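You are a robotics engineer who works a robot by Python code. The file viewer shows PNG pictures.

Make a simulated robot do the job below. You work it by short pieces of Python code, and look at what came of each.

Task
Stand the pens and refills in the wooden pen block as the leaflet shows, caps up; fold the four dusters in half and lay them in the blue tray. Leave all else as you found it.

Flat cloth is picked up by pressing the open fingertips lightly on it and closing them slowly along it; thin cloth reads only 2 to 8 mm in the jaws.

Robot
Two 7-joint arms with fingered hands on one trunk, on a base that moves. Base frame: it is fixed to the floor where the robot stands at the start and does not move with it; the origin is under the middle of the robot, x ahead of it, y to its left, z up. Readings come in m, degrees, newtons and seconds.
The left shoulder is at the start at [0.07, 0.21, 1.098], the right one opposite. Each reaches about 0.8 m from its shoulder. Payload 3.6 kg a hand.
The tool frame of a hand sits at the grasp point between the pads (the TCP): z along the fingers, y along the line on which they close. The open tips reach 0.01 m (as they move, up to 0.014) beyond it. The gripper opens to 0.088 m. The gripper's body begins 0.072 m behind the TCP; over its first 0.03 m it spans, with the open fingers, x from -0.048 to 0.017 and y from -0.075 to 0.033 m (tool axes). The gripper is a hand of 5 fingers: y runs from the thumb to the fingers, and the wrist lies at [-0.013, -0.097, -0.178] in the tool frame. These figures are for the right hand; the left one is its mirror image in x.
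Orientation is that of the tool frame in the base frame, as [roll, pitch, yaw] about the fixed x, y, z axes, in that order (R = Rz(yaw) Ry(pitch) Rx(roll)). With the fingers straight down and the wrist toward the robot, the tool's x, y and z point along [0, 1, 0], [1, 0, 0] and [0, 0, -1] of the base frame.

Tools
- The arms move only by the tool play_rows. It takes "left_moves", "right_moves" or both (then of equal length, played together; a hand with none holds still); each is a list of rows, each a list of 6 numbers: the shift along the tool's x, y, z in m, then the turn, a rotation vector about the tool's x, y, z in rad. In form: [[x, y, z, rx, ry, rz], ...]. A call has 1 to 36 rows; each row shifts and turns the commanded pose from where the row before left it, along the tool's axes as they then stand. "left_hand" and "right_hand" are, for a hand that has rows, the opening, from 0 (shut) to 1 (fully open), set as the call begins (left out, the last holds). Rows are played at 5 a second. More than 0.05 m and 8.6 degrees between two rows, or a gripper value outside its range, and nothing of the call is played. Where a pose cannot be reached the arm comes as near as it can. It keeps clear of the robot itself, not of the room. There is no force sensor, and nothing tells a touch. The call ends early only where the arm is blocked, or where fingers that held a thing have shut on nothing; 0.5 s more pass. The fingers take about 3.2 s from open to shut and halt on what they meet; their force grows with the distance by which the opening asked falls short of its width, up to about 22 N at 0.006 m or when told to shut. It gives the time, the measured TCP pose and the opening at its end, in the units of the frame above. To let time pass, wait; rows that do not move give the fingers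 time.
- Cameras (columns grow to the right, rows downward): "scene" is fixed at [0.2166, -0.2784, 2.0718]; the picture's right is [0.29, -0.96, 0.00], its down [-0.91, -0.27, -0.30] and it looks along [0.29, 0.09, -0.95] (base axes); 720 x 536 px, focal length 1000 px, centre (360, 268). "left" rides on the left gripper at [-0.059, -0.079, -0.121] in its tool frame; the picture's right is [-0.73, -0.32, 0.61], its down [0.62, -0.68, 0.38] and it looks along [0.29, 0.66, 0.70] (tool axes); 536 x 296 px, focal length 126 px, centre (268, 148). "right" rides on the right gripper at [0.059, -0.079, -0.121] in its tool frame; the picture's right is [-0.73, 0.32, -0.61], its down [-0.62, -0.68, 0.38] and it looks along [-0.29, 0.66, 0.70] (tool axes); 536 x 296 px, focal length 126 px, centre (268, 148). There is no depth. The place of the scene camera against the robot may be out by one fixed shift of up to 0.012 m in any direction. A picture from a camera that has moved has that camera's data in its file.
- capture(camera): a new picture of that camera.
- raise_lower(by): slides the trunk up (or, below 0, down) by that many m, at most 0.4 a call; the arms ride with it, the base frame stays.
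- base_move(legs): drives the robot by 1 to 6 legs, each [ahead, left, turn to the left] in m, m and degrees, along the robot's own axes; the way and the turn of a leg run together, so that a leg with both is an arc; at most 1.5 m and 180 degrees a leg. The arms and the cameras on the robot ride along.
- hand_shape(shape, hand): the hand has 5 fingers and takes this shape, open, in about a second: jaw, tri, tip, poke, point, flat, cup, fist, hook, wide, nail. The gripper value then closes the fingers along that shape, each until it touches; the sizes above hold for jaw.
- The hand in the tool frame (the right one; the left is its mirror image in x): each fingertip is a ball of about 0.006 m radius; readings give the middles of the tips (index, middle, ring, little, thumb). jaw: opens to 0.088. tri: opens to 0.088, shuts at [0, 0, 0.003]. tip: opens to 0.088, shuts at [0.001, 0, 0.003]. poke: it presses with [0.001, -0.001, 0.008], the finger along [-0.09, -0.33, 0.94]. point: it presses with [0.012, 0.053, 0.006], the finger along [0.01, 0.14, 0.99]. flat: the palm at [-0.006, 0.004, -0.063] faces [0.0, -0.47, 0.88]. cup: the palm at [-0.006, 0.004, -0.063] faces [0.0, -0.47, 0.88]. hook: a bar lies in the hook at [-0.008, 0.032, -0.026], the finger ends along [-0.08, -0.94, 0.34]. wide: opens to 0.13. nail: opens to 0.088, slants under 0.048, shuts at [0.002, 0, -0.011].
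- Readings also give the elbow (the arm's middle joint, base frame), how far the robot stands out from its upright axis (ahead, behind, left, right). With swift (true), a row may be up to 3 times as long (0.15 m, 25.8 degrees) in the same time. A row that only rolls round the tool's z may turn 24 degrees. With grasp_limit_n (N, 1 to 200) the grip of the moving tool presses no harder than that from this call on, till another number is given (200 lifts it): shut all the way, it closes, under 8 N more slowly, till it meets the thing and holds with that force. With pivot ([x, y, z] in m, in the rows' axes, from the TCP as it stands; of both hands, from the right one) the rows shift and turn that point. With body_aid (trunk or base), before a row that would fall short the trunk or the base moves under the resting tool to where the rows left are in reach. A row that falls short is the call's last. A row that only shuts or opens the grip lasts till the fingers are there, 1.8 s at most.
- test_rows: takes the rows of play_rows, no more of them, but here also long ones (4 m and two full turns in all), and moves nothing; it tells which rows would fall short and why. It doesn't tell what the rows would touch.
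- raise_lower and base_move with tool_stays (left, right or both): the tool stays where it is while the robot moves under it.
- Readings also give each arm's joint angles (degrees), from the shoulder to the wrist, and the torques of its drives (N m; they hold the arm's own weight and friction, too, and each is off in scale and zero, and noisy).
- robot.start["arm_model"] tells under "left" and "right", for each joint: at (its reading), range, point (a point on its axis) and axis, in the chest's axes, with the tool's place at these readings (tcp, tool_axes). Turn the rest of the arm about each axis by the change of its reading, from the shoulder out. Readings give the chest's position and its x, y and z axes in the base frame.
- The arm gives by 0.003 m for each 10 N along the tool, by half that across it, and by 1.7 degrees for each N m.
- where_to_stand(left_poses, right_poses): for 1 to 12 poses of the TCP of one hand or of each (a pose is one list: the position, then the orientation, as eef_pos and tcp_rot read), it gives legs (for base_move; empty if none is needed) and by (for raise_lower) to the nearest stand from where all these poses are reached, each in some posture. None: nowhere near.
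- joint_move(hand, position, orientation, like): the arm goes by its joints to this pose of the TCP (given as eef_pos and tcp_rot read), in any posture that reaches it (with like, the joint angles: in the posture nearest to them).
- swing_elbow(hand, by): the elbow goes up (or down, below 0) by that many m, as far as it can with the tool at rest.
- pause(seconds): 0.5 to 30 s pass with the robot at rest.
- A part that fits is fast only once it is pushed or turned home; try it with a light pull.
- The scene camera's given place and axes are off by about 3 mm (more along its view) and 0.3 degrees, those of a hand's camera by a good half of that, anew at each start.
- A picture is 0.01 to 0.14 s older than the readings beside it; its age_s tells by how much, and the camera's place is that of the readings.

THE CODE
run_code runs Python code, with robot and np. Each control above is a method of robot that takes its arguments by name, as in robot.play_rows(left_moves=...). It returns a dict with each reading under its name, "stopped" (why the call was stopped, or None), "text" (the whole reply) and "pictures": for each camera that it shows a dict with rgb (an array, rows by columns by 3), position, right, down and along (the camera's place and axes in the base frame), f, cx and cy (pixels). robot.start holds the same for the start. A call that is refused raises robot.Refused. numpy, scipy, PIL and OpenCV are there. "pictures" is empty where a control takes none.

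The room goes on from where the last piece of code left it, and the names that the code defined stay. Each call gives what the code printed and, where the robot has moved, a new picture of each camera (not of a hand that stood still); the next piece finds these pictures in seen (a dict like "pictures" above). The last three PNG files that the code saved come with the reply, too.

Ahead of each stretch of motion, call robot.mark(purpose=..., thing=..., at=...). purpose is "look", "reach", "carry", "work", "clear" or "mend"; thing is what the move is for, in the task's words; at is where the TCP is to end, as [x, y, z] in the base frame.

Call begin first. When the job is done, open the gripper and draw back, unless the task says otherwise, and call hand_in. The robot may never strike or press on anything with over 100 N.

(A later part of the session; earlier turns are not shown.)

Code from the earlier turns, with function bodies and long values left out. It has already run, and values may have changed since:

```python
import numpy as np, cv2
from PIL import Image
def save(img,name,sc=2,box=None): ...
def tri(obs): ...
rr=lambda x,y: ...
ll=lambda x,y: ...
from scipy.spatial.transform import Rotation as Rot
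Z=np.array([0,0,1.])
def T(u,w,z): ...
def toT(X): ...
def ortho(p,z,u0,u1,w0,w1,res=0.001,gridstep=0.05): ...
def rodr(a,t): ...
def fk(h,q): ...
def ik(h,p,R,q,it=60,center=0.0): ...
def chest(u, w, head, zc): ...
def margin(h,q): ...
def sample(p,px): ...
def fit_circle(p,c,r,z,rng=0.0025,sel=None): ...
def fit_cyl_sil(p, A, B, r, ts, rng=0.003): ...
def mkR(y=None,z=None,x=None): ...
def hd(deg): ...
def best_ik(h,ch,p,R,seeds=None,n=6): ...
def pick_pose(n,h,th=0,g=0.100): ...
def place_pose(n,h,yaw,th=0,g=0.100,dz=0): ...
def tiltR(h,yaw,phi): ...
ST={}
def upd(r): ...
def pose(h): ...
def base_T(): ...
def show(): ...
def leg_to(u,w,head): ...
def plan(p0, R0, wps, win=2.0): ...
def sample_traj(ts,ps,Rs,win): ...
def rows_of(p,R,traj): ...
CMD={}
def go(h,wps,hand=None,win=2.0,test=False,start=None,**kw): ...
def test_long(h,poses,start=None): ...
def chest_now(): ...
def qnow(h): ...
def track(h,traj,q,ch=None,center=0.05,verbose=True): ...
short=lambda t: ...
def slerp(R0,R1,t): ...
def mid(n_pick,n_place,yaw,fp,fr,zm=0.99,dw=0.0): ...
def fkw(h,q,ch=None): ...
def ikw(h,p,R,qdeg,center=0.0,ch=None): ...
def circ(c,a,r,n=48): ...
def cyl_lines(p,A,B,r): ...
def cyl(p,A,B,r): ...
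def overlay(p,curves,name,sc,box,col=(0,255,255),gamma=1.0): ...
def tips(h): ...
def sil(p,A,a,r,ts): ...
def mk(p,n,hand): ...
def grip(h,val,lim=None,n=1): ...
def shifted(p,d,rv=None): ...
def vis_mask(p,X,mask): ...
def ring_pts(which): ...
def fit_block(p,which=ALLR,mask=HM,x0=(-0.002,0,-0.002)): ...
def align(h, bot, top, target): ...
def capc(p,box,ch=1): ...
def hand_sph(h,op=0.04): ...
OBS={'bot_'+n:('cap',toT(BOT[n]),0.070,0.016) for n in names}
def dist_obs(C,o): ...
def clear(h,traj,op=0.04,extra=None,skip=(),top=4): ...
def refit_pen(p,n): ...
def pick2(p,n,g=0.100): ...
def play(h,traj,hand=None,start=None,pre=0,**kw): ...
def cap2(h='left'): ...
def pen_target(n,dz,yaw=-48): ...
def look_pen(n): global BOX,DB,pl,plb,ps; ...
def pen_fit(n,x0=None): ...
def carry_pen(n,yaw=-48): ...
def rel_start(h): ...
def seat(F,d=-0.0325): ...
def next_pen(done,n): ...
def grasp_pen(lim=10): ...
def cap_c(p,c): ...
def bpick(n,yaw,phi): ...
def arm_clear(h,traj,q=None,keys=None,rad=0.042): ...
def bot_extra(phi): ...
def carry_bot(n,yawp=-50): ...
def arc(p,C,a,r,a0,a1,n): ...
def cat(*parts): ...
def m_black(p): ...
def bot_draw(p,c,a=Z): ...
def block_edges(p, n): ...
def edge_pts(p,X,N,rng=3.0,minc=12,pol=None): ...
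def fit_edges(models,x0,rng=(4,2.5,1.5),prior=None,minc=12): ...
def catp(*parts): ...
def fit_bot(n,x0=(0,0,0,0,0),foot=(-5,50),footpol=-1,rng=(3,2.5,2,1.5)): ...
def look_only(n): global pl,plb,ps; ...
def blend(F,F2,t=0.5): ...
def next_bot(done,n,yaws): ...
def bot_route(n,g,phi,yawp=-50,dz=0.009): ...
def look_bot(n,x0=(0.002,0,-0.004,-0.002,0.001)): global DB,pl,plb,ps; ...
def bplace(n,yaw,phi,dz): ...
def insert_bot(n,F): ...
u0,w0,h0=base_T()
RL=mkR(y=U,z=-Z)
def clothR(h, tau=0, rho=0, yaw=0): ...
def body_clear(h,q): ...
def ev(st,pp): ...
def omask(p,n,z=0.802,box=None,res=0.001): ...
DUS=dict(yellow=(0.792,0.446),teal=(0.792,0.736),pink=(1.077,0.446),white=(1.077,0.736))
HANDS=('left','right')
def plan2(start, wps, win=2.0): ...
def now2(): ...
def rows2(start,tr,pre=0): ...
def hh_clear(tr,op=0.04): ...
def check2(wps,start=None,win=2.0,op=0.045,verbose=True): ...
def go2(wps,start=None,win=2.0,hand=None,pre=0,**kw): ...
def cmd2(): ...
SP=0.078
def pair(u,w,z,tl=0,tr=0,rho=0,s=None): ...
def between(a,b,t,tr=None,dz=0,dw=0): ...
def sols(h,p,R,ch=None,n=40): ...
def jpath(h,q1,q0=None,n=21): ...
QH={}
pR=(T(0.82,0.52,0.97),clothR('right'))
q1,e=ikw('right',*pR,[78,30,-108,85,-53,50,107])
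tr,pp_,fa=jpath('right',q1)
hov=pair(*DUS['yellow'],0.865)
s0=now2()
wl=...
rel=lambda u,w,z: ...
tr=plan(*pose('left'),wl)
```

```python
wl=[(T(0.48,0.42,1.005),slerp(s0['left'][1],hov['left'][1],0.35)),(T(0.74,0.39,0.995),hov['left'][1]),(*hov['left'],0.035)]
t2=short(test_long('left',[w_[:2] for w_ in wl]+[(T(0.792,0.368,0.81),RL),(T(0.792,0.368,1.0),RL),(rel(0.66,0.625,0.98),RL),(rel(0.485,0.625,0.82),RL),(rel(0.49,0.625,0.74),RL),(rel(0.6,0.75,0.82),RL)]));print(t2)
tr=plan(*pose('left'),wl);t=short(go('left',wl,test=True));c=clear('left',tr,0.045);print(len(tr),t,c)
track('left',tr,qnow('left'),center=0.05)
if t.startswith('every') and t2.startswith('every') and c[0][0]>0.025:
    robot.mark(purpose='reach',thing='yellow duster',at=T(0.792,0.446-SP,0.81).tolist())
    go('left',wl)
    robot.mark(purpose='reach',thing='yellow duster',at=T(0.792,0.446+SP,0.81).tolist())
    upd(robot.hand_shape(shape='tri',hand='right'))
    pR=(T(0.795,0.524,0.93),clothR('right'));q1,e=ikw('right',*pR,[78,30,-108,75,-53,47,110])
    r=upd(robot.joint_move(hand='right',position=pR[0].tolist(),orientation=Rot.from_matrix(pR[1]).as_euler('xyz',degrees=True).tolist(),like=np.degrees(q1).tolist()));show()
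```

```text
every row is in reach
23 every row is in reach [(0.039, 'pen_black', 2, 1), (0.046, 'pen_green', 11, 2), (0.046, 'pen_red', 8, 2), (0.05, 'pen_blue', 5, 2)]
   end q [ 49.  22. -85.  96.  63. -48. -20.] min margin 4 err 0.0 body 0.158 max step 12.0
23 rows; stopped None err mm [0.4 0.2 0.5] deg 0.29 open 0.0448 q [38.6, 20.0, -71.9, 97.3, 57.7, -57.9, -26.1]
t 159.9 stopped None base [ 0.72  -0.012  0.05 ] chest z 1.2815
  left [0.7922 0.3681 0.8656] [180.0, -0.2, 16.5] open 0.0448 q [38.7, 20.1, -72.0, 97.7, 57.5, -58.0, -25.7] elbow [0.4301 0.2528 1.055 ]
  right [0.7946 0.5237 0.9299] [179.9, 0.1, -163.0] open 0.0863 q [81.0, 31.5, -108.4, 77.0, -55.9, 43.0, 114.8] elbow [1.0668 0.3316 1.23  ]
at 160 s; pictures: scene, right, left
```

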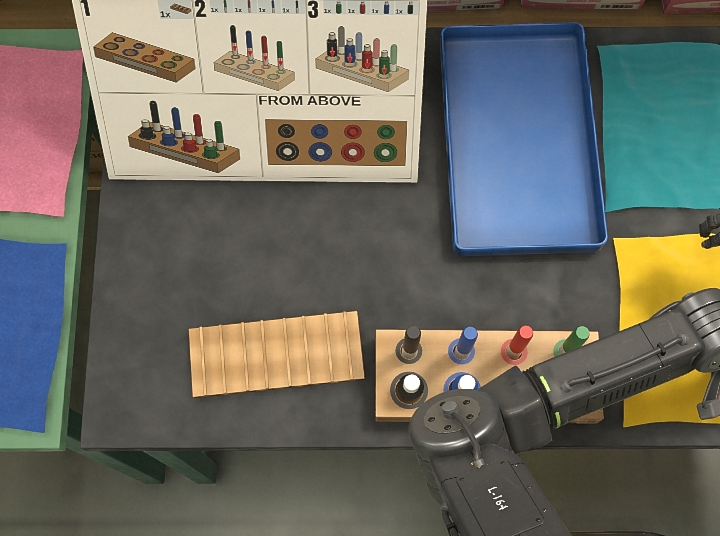

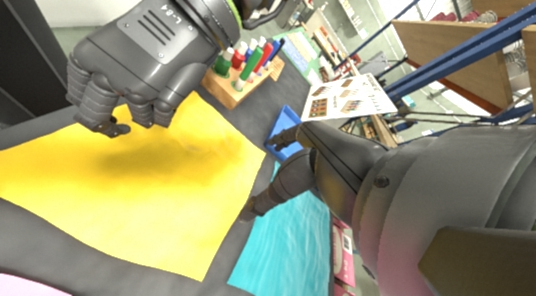

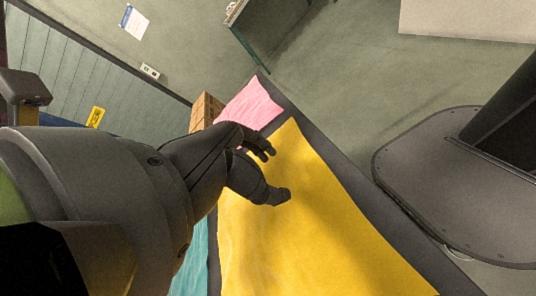

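```python
pr=seen['right'];pl=seen['left']
print(omask(pr,'yellow'),omask(pl,'yellow'))
Image.fromarray(np.hstack([ortho(p_,0.802,0.62,0.97,0.27,0.62,res=0.0005) for p_ in(pr,pl)])).save('a.png')
OPC=0.046/0.088
wy=[(pair(*DUS['yellow'],0.825),0.03),(pair(*DUS['yellow'],0.8135),0.006)]
if check2(wy):
    robot.mark(purpose='reach',thing='yellow duster',at=T(*DUS['yellow'],0.811).tolist())
    go2(wy,hand=OPC);print(ST['left_fingertips'],ST['right_fingertips'])
```

```text
(array([0.7888, 0.4545, 0.2437]), array([0.658, 0.914]), array([0.349 , 0.5715])) (array([0.7813, 0.4304, 0.2135]), array([0.6855, 0.8825]), array([0.3155, 0.5665]))
8 rows: every row is in reach hand-hand 0.075
    left [(0.059, 'pen_green', 7, 20), (0.086, 'seat_green', 7, 20), (0.104, 'block', 7, 18)] ((0.044, 'pen_green', 7), array([ 36.,  18., -74.,  88.,  58., -52., -32.]))
    right [(0.091, 'trayN', 7, 4), (0.091, 'trayR', 7, 4), (0.14, 'block', 5, 3)] ((0.148, 'table', 7), array([  65.,   22., -104.,   55.,  -52.,   42.,   98.]))
8 rows; stopped None t 161.9
    left [0.7922 0.3681 0.8135] err [0.2 0.1 0. ] 0.25 open 0.0456 q [35.5, 18.1, -73.5, 89.0, 57.4, -51.7, -31.5] tq [9.37, -1.59, 4.55, 4.66, 0.1, 0.49, -0.14]
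    right [0.7925 0.5241 0.8139] err [0.5 0.1 0.4] 0.42 open 0.0458 q [65.1, 22.3, -104.2, 56.0, -52.8, 41.7, 99.1] tq [13.44, 0.56, 3.76, 1.03, 0.22, -0.09, 0.04]
[[-0.0066, 0.0289, 0.0044], [0.0073, 0.0291, 0.0031], [0.0216, -0.0057, -0.0476], [0.0311, -0.0072, -0.0527], [-0.0003, -0.0295, 0.0032]] [[0.0064, 0.0291, 0.0041], [-0.0075, 0.0285, 0.0023], [-0.0212, -0.0053, -0.0471], [-0.031, -0.0061, -0.052], [-0.0004, -0.0297, 0.0029]]
at 162 s; pictures: scene, right, left, a.png
```

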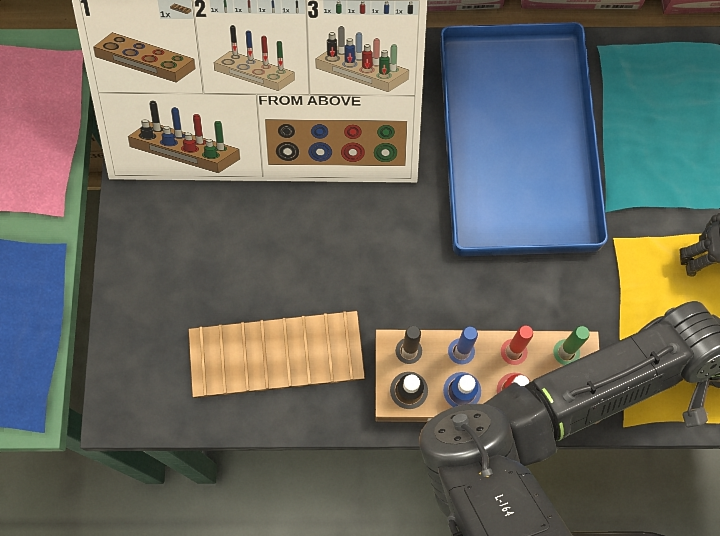

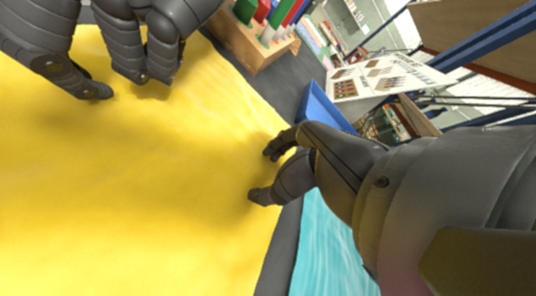

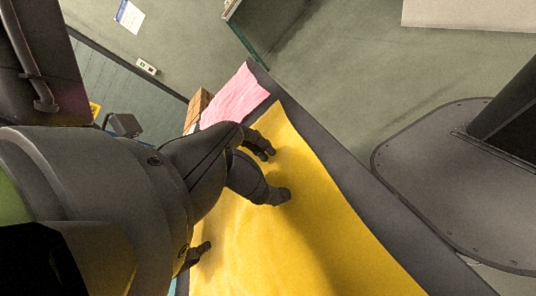

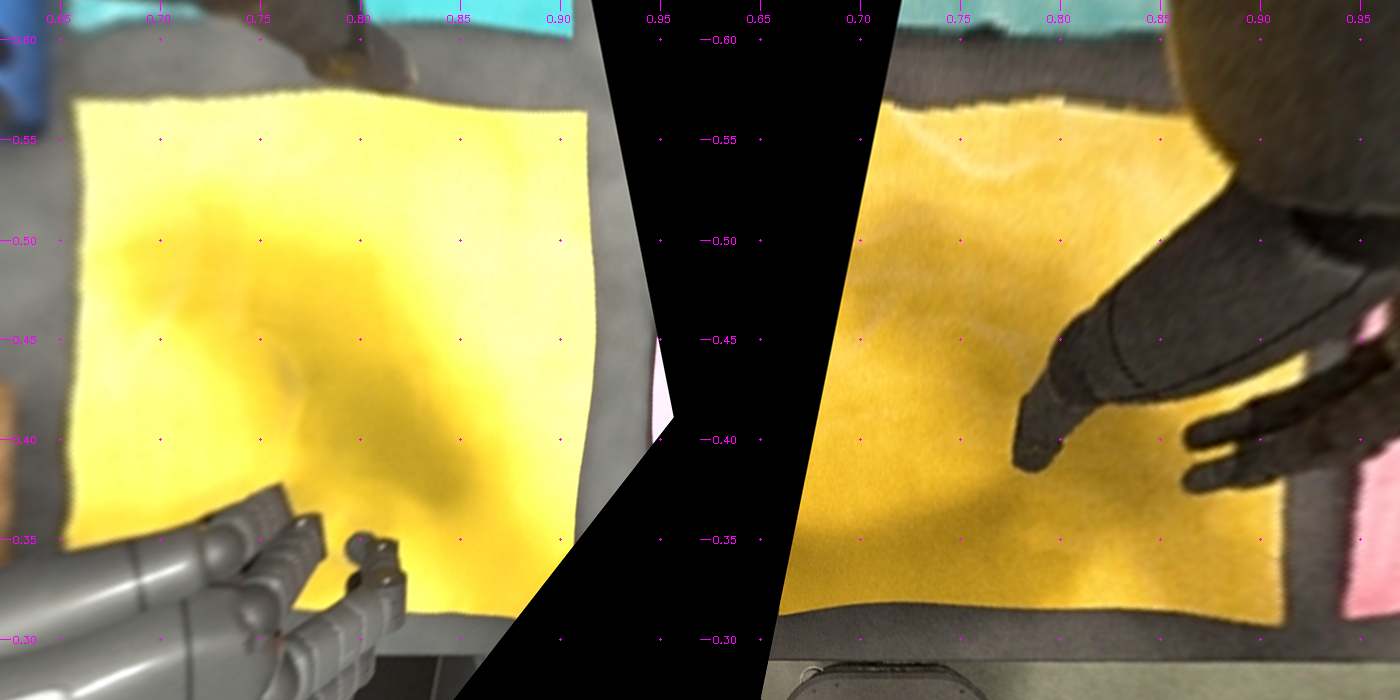

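```python
DUS['yellow']=(0.790,0.446)
go2([(pair(*DUS['yellow'],0.8095),0.003)],start=cmd2(),win=1.0);print(ST['left_fingertips'],ST['right_fingertips'])
pr=robot.capture(camera='right')['pictures']['right'];save(pr['rgb'],'a.png',5,(0,0,330,240))
```

```text
3 rows; stopped None t 162.8
    left [0.7901 0.3679 0.8099] err [ 0.1 -0.1  0.4] 0.27 open 0.0456 q [35.2, 18.3, -73.6, 88.5, 57.7, -51.2, -32.3] tq [8.75, -0.22, 4.21, 4.39, 0.21, 0.23, -0.1]
    right [0.7908 0.5237 0.8106] err [ 0.8 -0.3  1.1] 0.4 open 0.0456 q [64.5, 21.7, -104.0, 54.9, -52.7, 41.7, 98.5] tq [11.77, 0.14, 2.89, 0.73, 0.09, 0.05, -0.04]
[[-0.0066, 0.0289, 0.0044], [0.0073, 0.0291, 0.0031], [0.0216, -0.0057, -0.0476], [0.0311, -0.0072, -0.0527], [-0.0003, -0.0295, 0.0032]] [[0.0074, 0.0285, 0.0034], [-0.0073, 0.0282, 0.003], [-0.0212, -0.0053, -0.0471], [-0.031, -0.0061, -0.052], [-0.0004, -0.0297, 0.0029]]
at 163 s; pictures: scene, right, left, a.png
```

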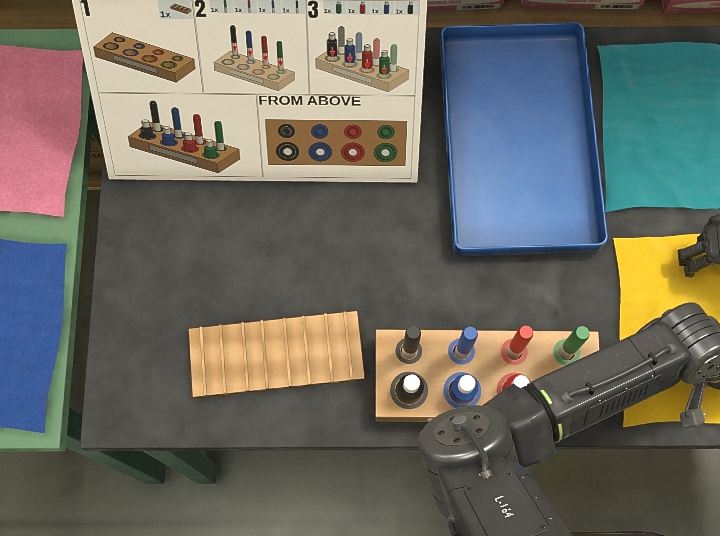

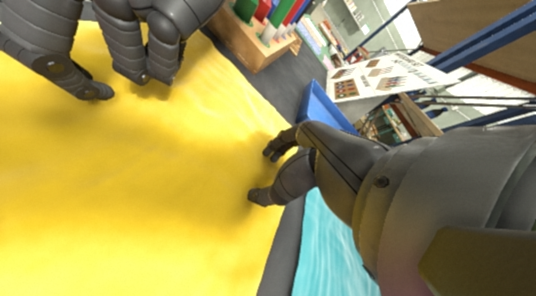

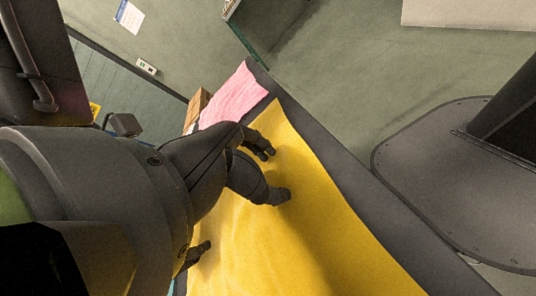

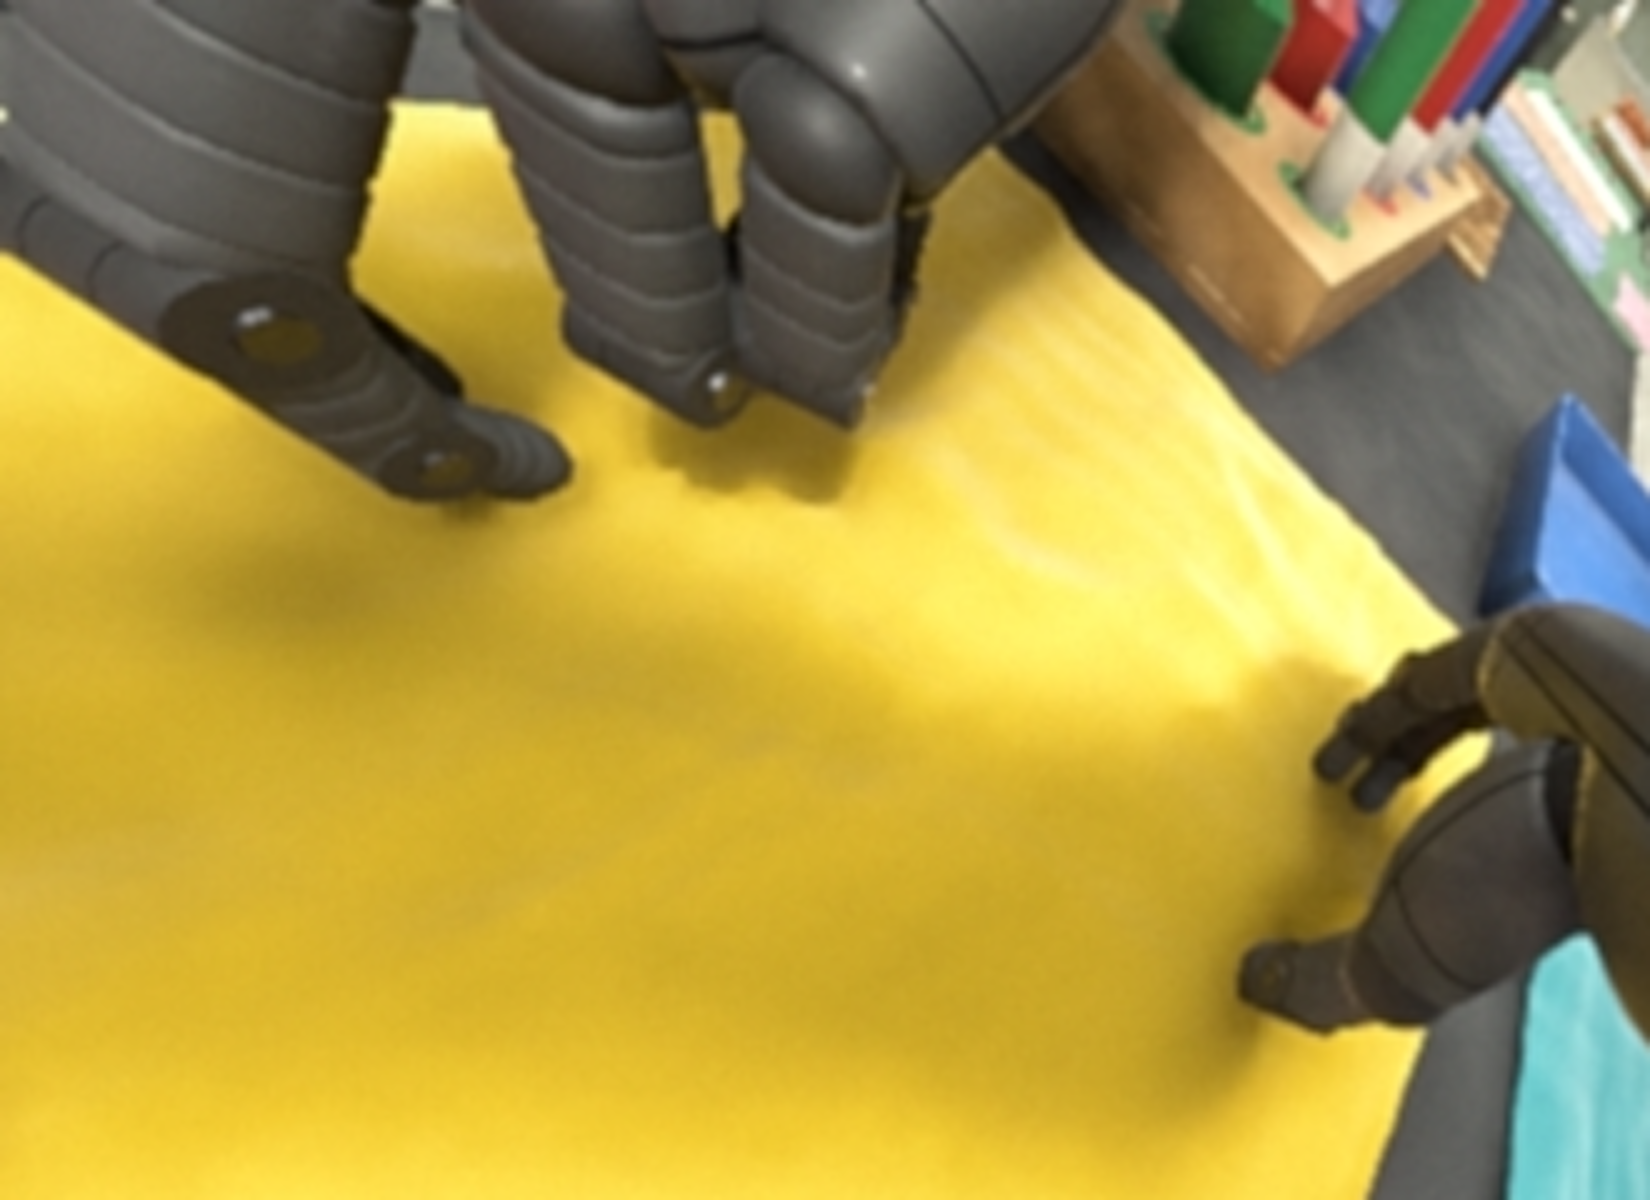

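```python
def pinch(dl,dr,lim=7,n=9):
    s=cmd2();tr={h:[(s[h][0]-Z*d,s[h][1])]*n for h,d in(('left',dl),('right',dr))}
    r=upd(robot.play_rows(**rows2(s,tr),left_hand=0.0,right_hand=0.0,grasp_limit_n=lim));print('stopped',r['stopped'],'t',ST['time_s'])
    for h in HANDS:
        CMD[h]=tr[h][-1];print('   ',h,toT(pose(h)[0]),'open',ST[h+'_opening'],[ST[h+'_fingertips'][i] for i in(0,1,4)],ST[h+'_joint torques'])
robot.mark(purpose='reach',thing='yellow duster',at=T(*DUS['yellow'],0.809).tolist())
pinch(0.0013,0.0007)
pr=robot.capture(camera='right')['pictures']['right'];save(pr['rgb'],'a.png',5,(0,0,330,296))
```

```text
stopped None t 165.1
    left [0.7894 0.3679 0.8095] open 0.0085 [[-0.0073, 0.013, 0.0029], [0.0074, 0.0078, 0.0026], [0.0003, -0.0063, 0.0019]] [8.19, -0.2, 3.56, 3.45, -0.01, 0.08, -0.12]
    right [0.7901 0.5238 0.8105] open 0.015 [[0.0074, 0.0241, 0.0029], [-0.0077, 0.0043, 0.0023], [0.0002, -0.007, 0.0006]] [12.27, 2.46, 2.72, -0.27, -0.32, -0.26, -0.13]
at 165 s; pictures: scene, right, left, a.png
```

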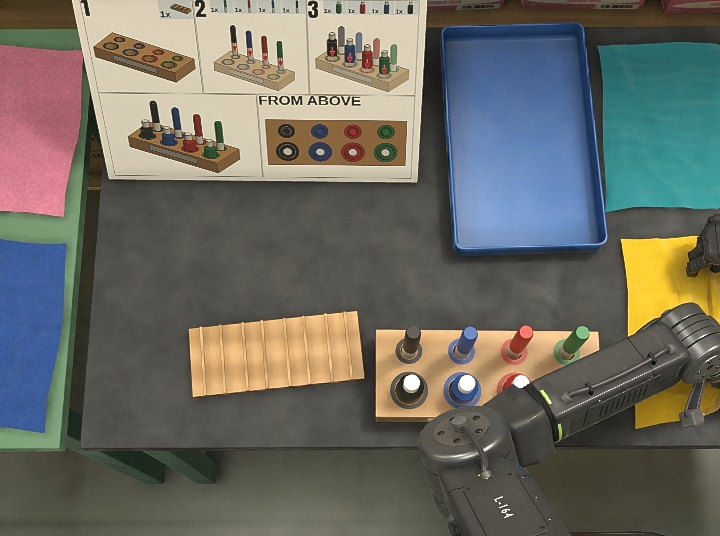

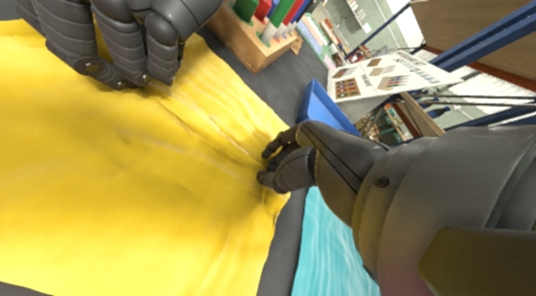

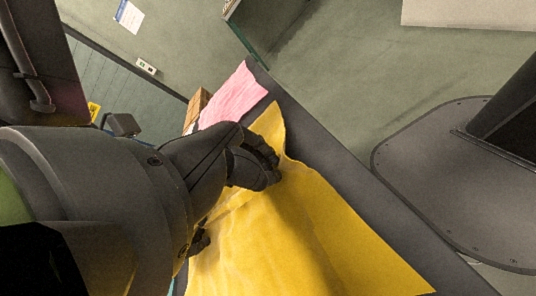

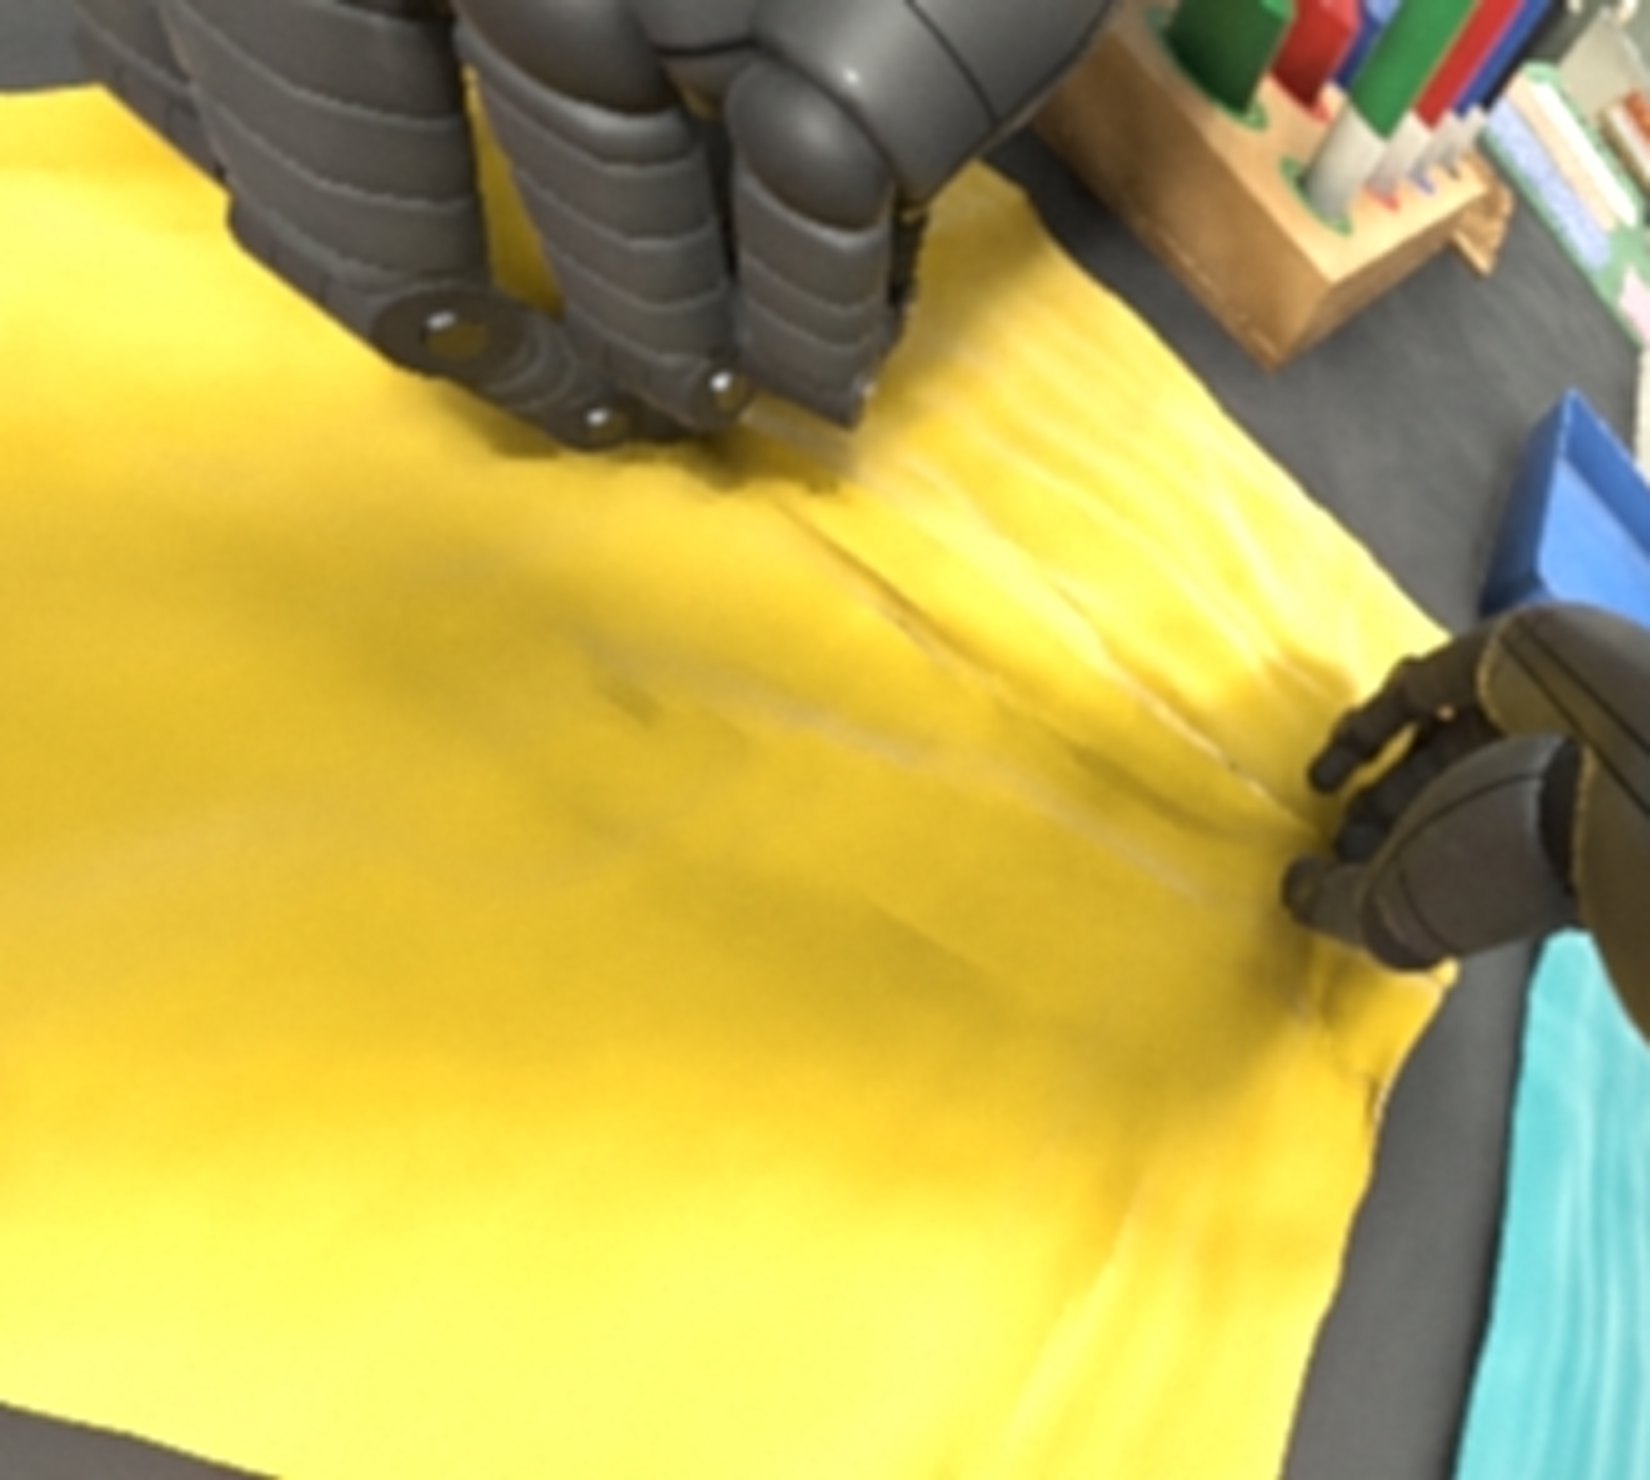

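```python
pinch(-0.0008,-0.001,lim=20,n=5)
pr=robot.capture(camera='right')['pictures']['right'];pl=robot.capture(camera='left')['pictures']['left']
save(pr['rgb'],'a.png',8,(190,110,330,250));save(pl['rgb'],'b.png',8,(190,100,340,250))
```

```text
stopped None t 167.2
    left [0.7898 0.3682 0.8106] open 0.0 [[-0.0083, 0.0075, 0.0033], [0.008, -0.0051, 0.0009], [-0.0017, 0.0039, 0.0004]] [8.75, -0.81, 3.46, 4.24, 0.12, 0.05, -0.08]
    right [0.7903 0.5238 0.81  ] open 0.0042 [[0.0074, 0.0155, 0.0019], [-0.0083, -0.0092, -0.003], [0.0046, 0.0066, -0.0023]] [13.5, 0.4, 3.74, 0.59, 0.27, -0.03, 0.01]
at 167 s; pictures: scene, right, left, a.png, b.png
```

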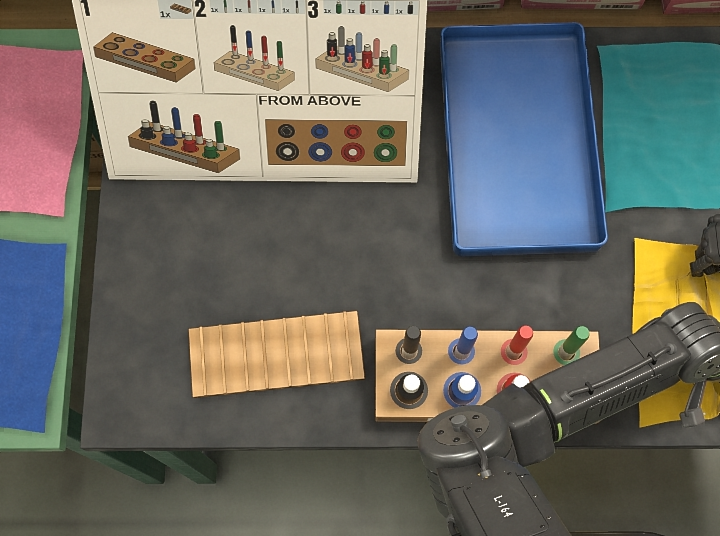

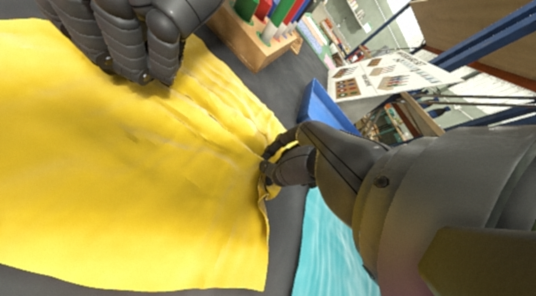

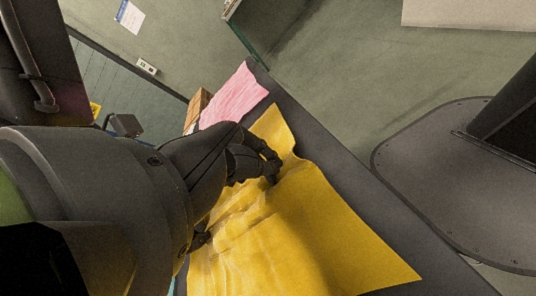

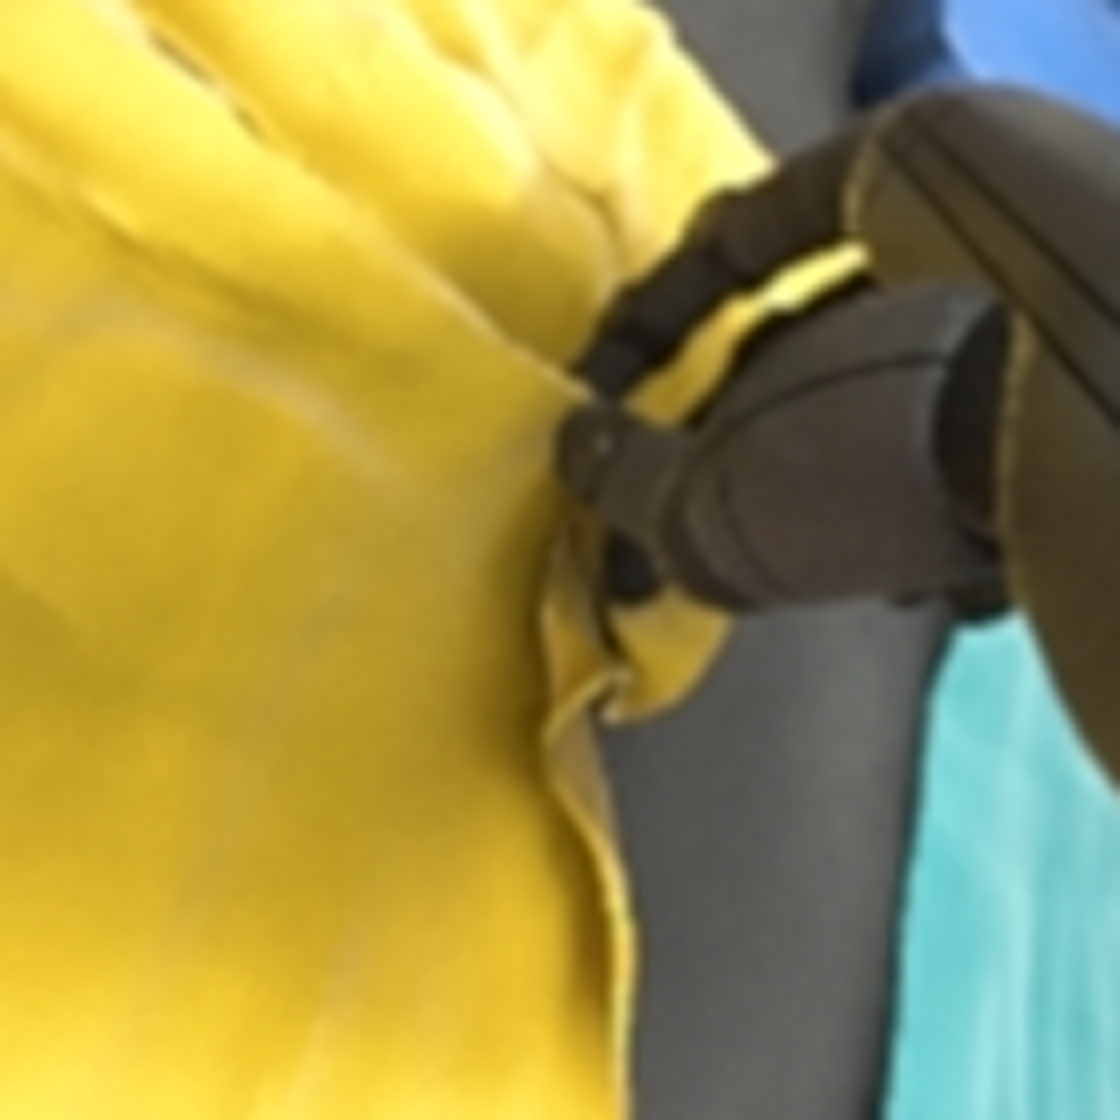

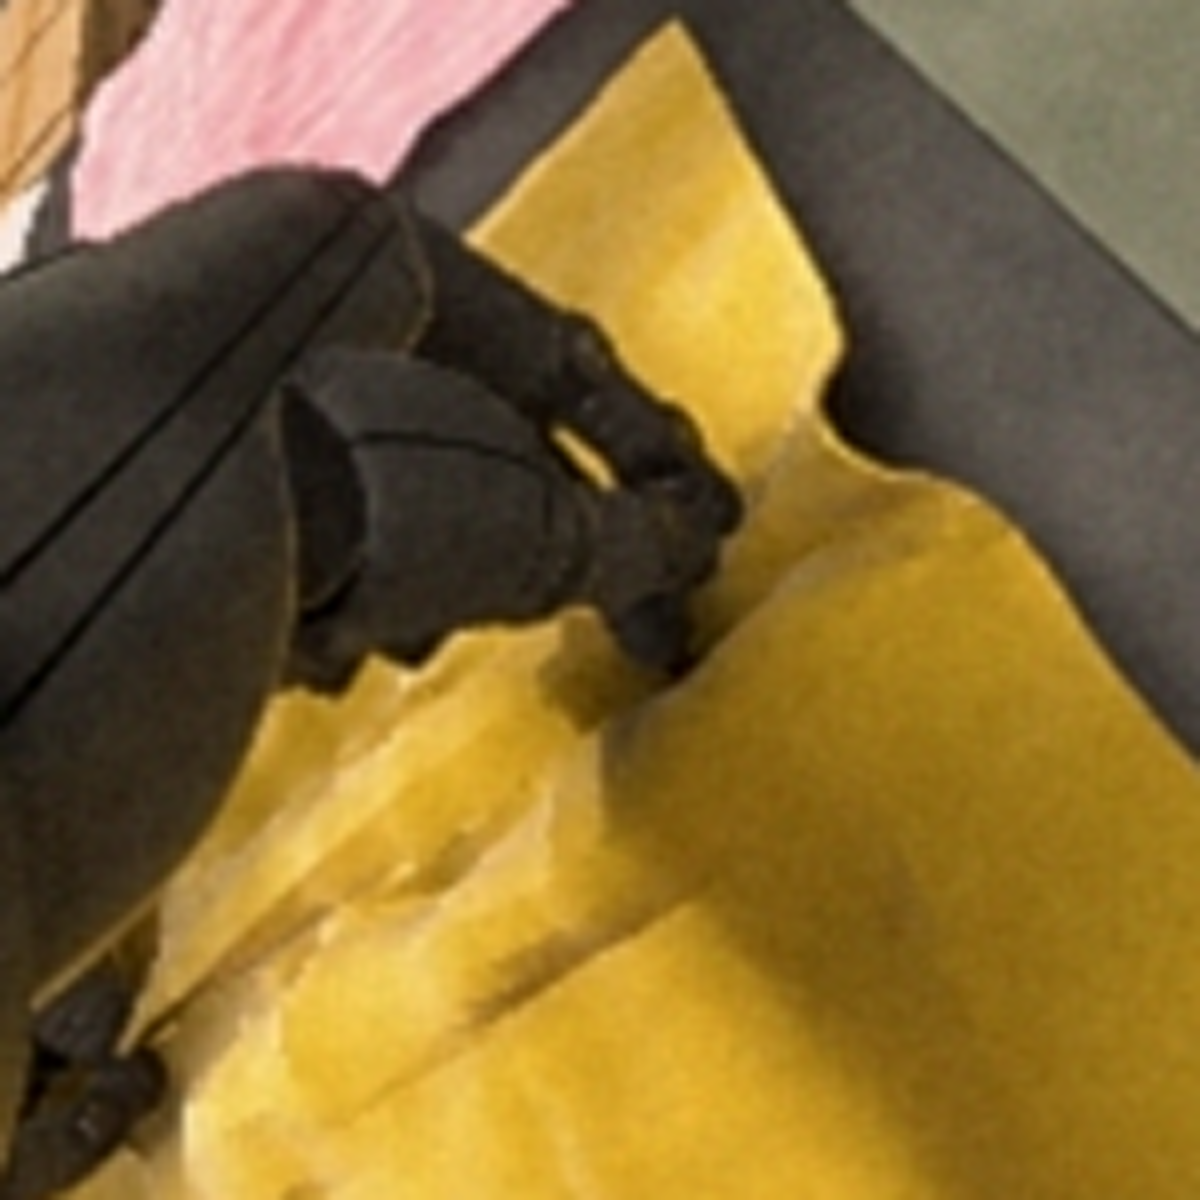

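```python
robot.mark(purpose='work',thing='yellow duster',at=T(*DUS['yellow'],0.965).tolist())
wy=[(pair(*DUS['yellow'],0.83),0.008),(pair(*DUS['yellow'],0.90),0.02)]
go2(wy,start=cmd2());print(ST['left_fingertips'],ST['right_fingertips'])
pr=robot.capture(camera='right')['pictures']['right'];pl=robot.capture(camera='left')['pictures']['left']
save(pr['rgb'],'a.png',3);save(pl['rgb'],'b.png',3)
```

```text
9 rows; stopped None t 169.8
    left [0.7899 0.3685 0.8999] err [-0.1  0.5 -0.1] 0.25 open 0.0 q [40.7, 21.0, -70.1, 102.9, 58.1, -62.3, -21.8] tq [10.72, -1.02, 4.94, 4.44, 0.11, 0.39, -0.04]
    right [0.79   0.524  0.9003] err [0.  0.  0.3] 0.34 open 0.0041 q [77.4, 29.1, -108.1, 72.9, -56.1, 41.6, 112.8] tq [13.96, 1.04, 4.75, 0.55, 0.29, -0.13, 0.0]
[[-0.0087, 0.0007, 0.0014], [0.0082, -0.0017, -0.0008], [0.0207, -0.0058, -0.049], [0.0301, -0.0069, -0.0538], [0.0008, 0.0066, 0.0004]] [[0.0074, 0.0155, 0.0019], [-0.0074, -0.0088, -0.0037], [-0.0218, -0.004, -0.0556], [-0.0311, -0.0043, -0.0587], [0.0046, 0.0066, -0.0023]]
at 170 s; pictures: scene, right, left, a.png, b.png
```

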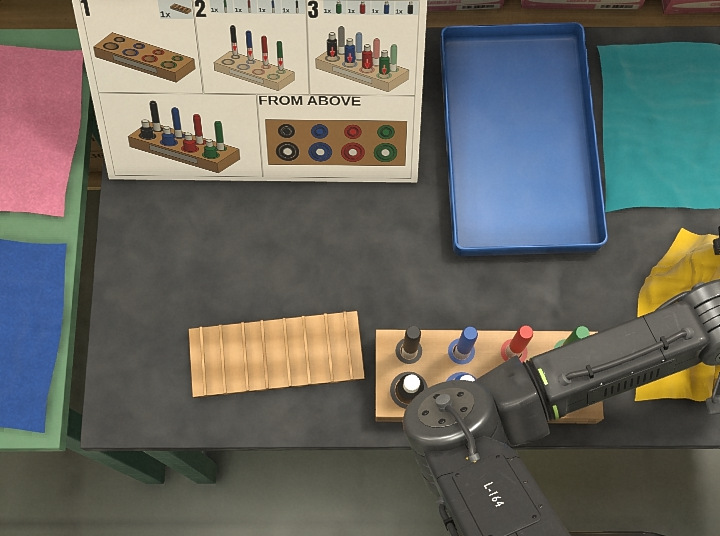

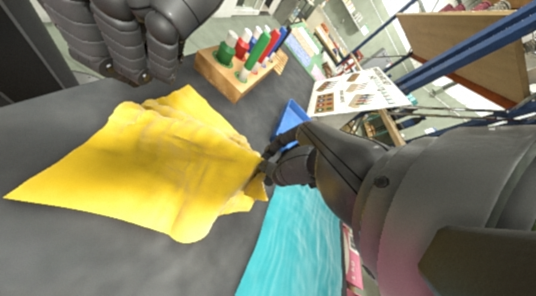

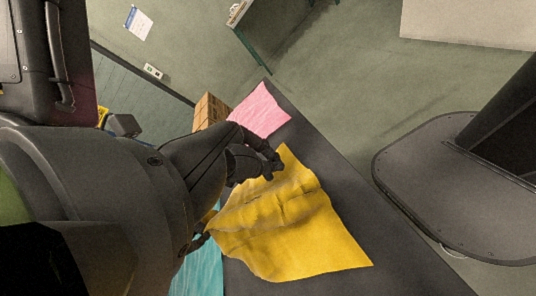

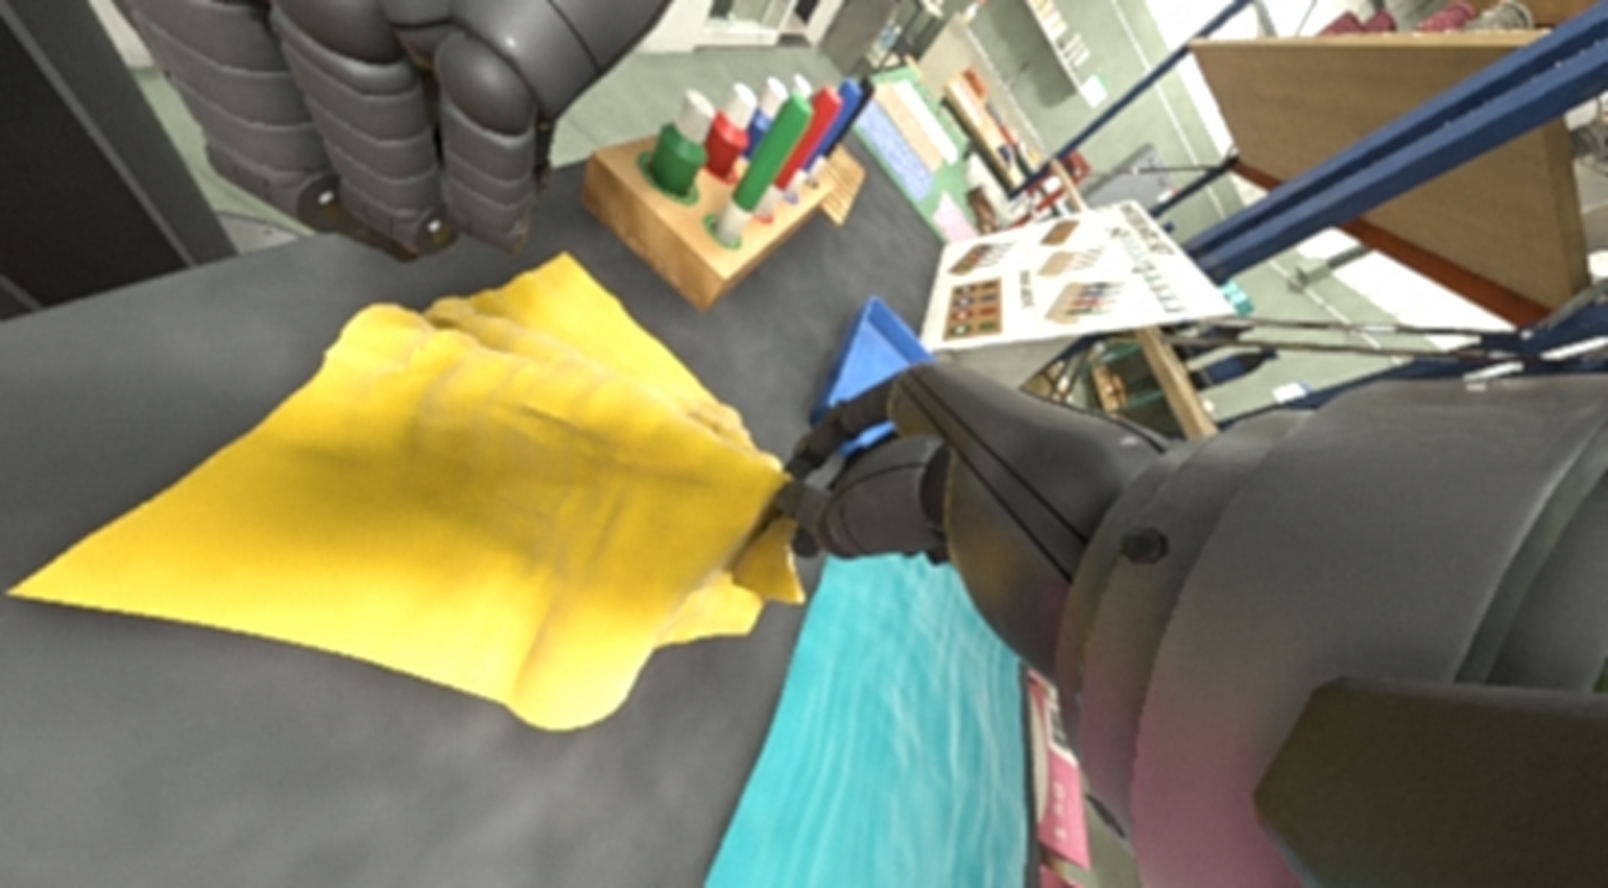

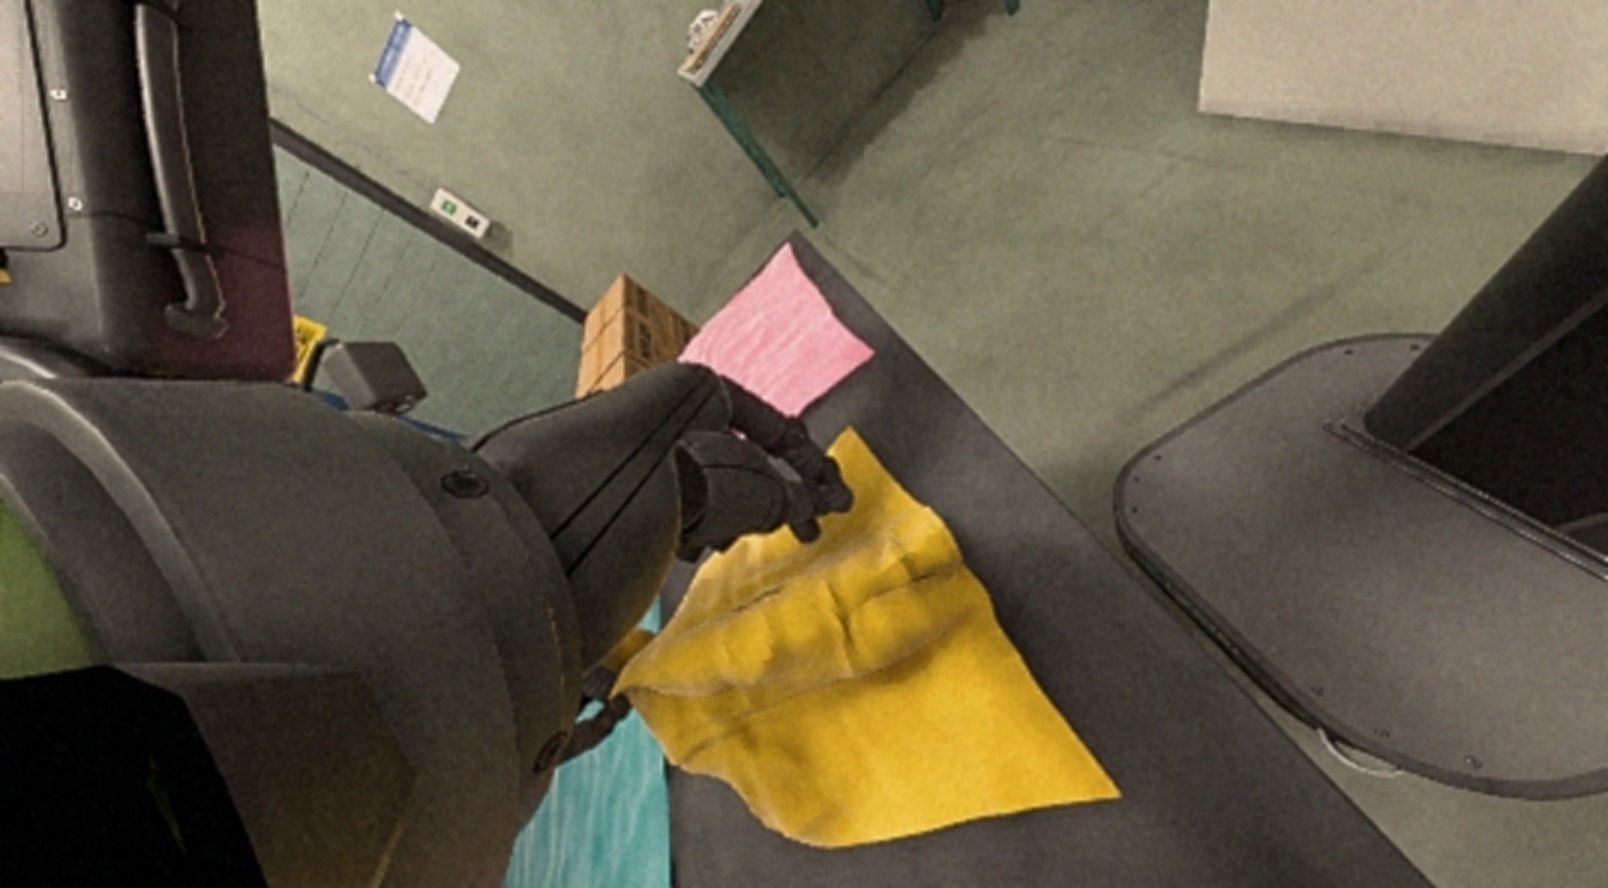

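```python
ps=robot.capture(camera='scene')['pictures']['scene']
Image.fromarray(np.hstack([ortho(p_,0.804,0.62,0.97,0.27,0.62,res=0.0005) for p_ in(pr,pl)])).save('a.png')
for nm,(a,b) in dict(near_right=((8,594),(848,427)),near_left=((565,253),(1120,796)),bump=((375,306),(935,510)),pinch=((785,478),(618,690))).items():
    X,e=tri([(pr,a[0]/3,a[1]/3),(pl,b[0]/3,b[1]/3)]);print(nm,toT(X),e)
save(pl['rgb'],'b.png',8,(190,130,390,296))
save(pr['rgb'],'c.png',10,(200,120,320,240))
```

```text
near_right [0.8978 0.3615 0.8043] [array([-3.3,  0.3]), array([-0. ,  0.5])]
near_left [0.6759 0.3469 0.8058] [array([-1.3, -0.2]), array([-0.2,  2.3])]
bump [0.789  0.343  0.8318] [array([-9. , -2.1]), array([-0.9,  4.6])]
pinch [0.7797 0.5104 0.9003] [array([-2.8,  0.7]), array([-2.2,  2.1])]
at 172 s; pictures: a.png, b.png, c.png
```

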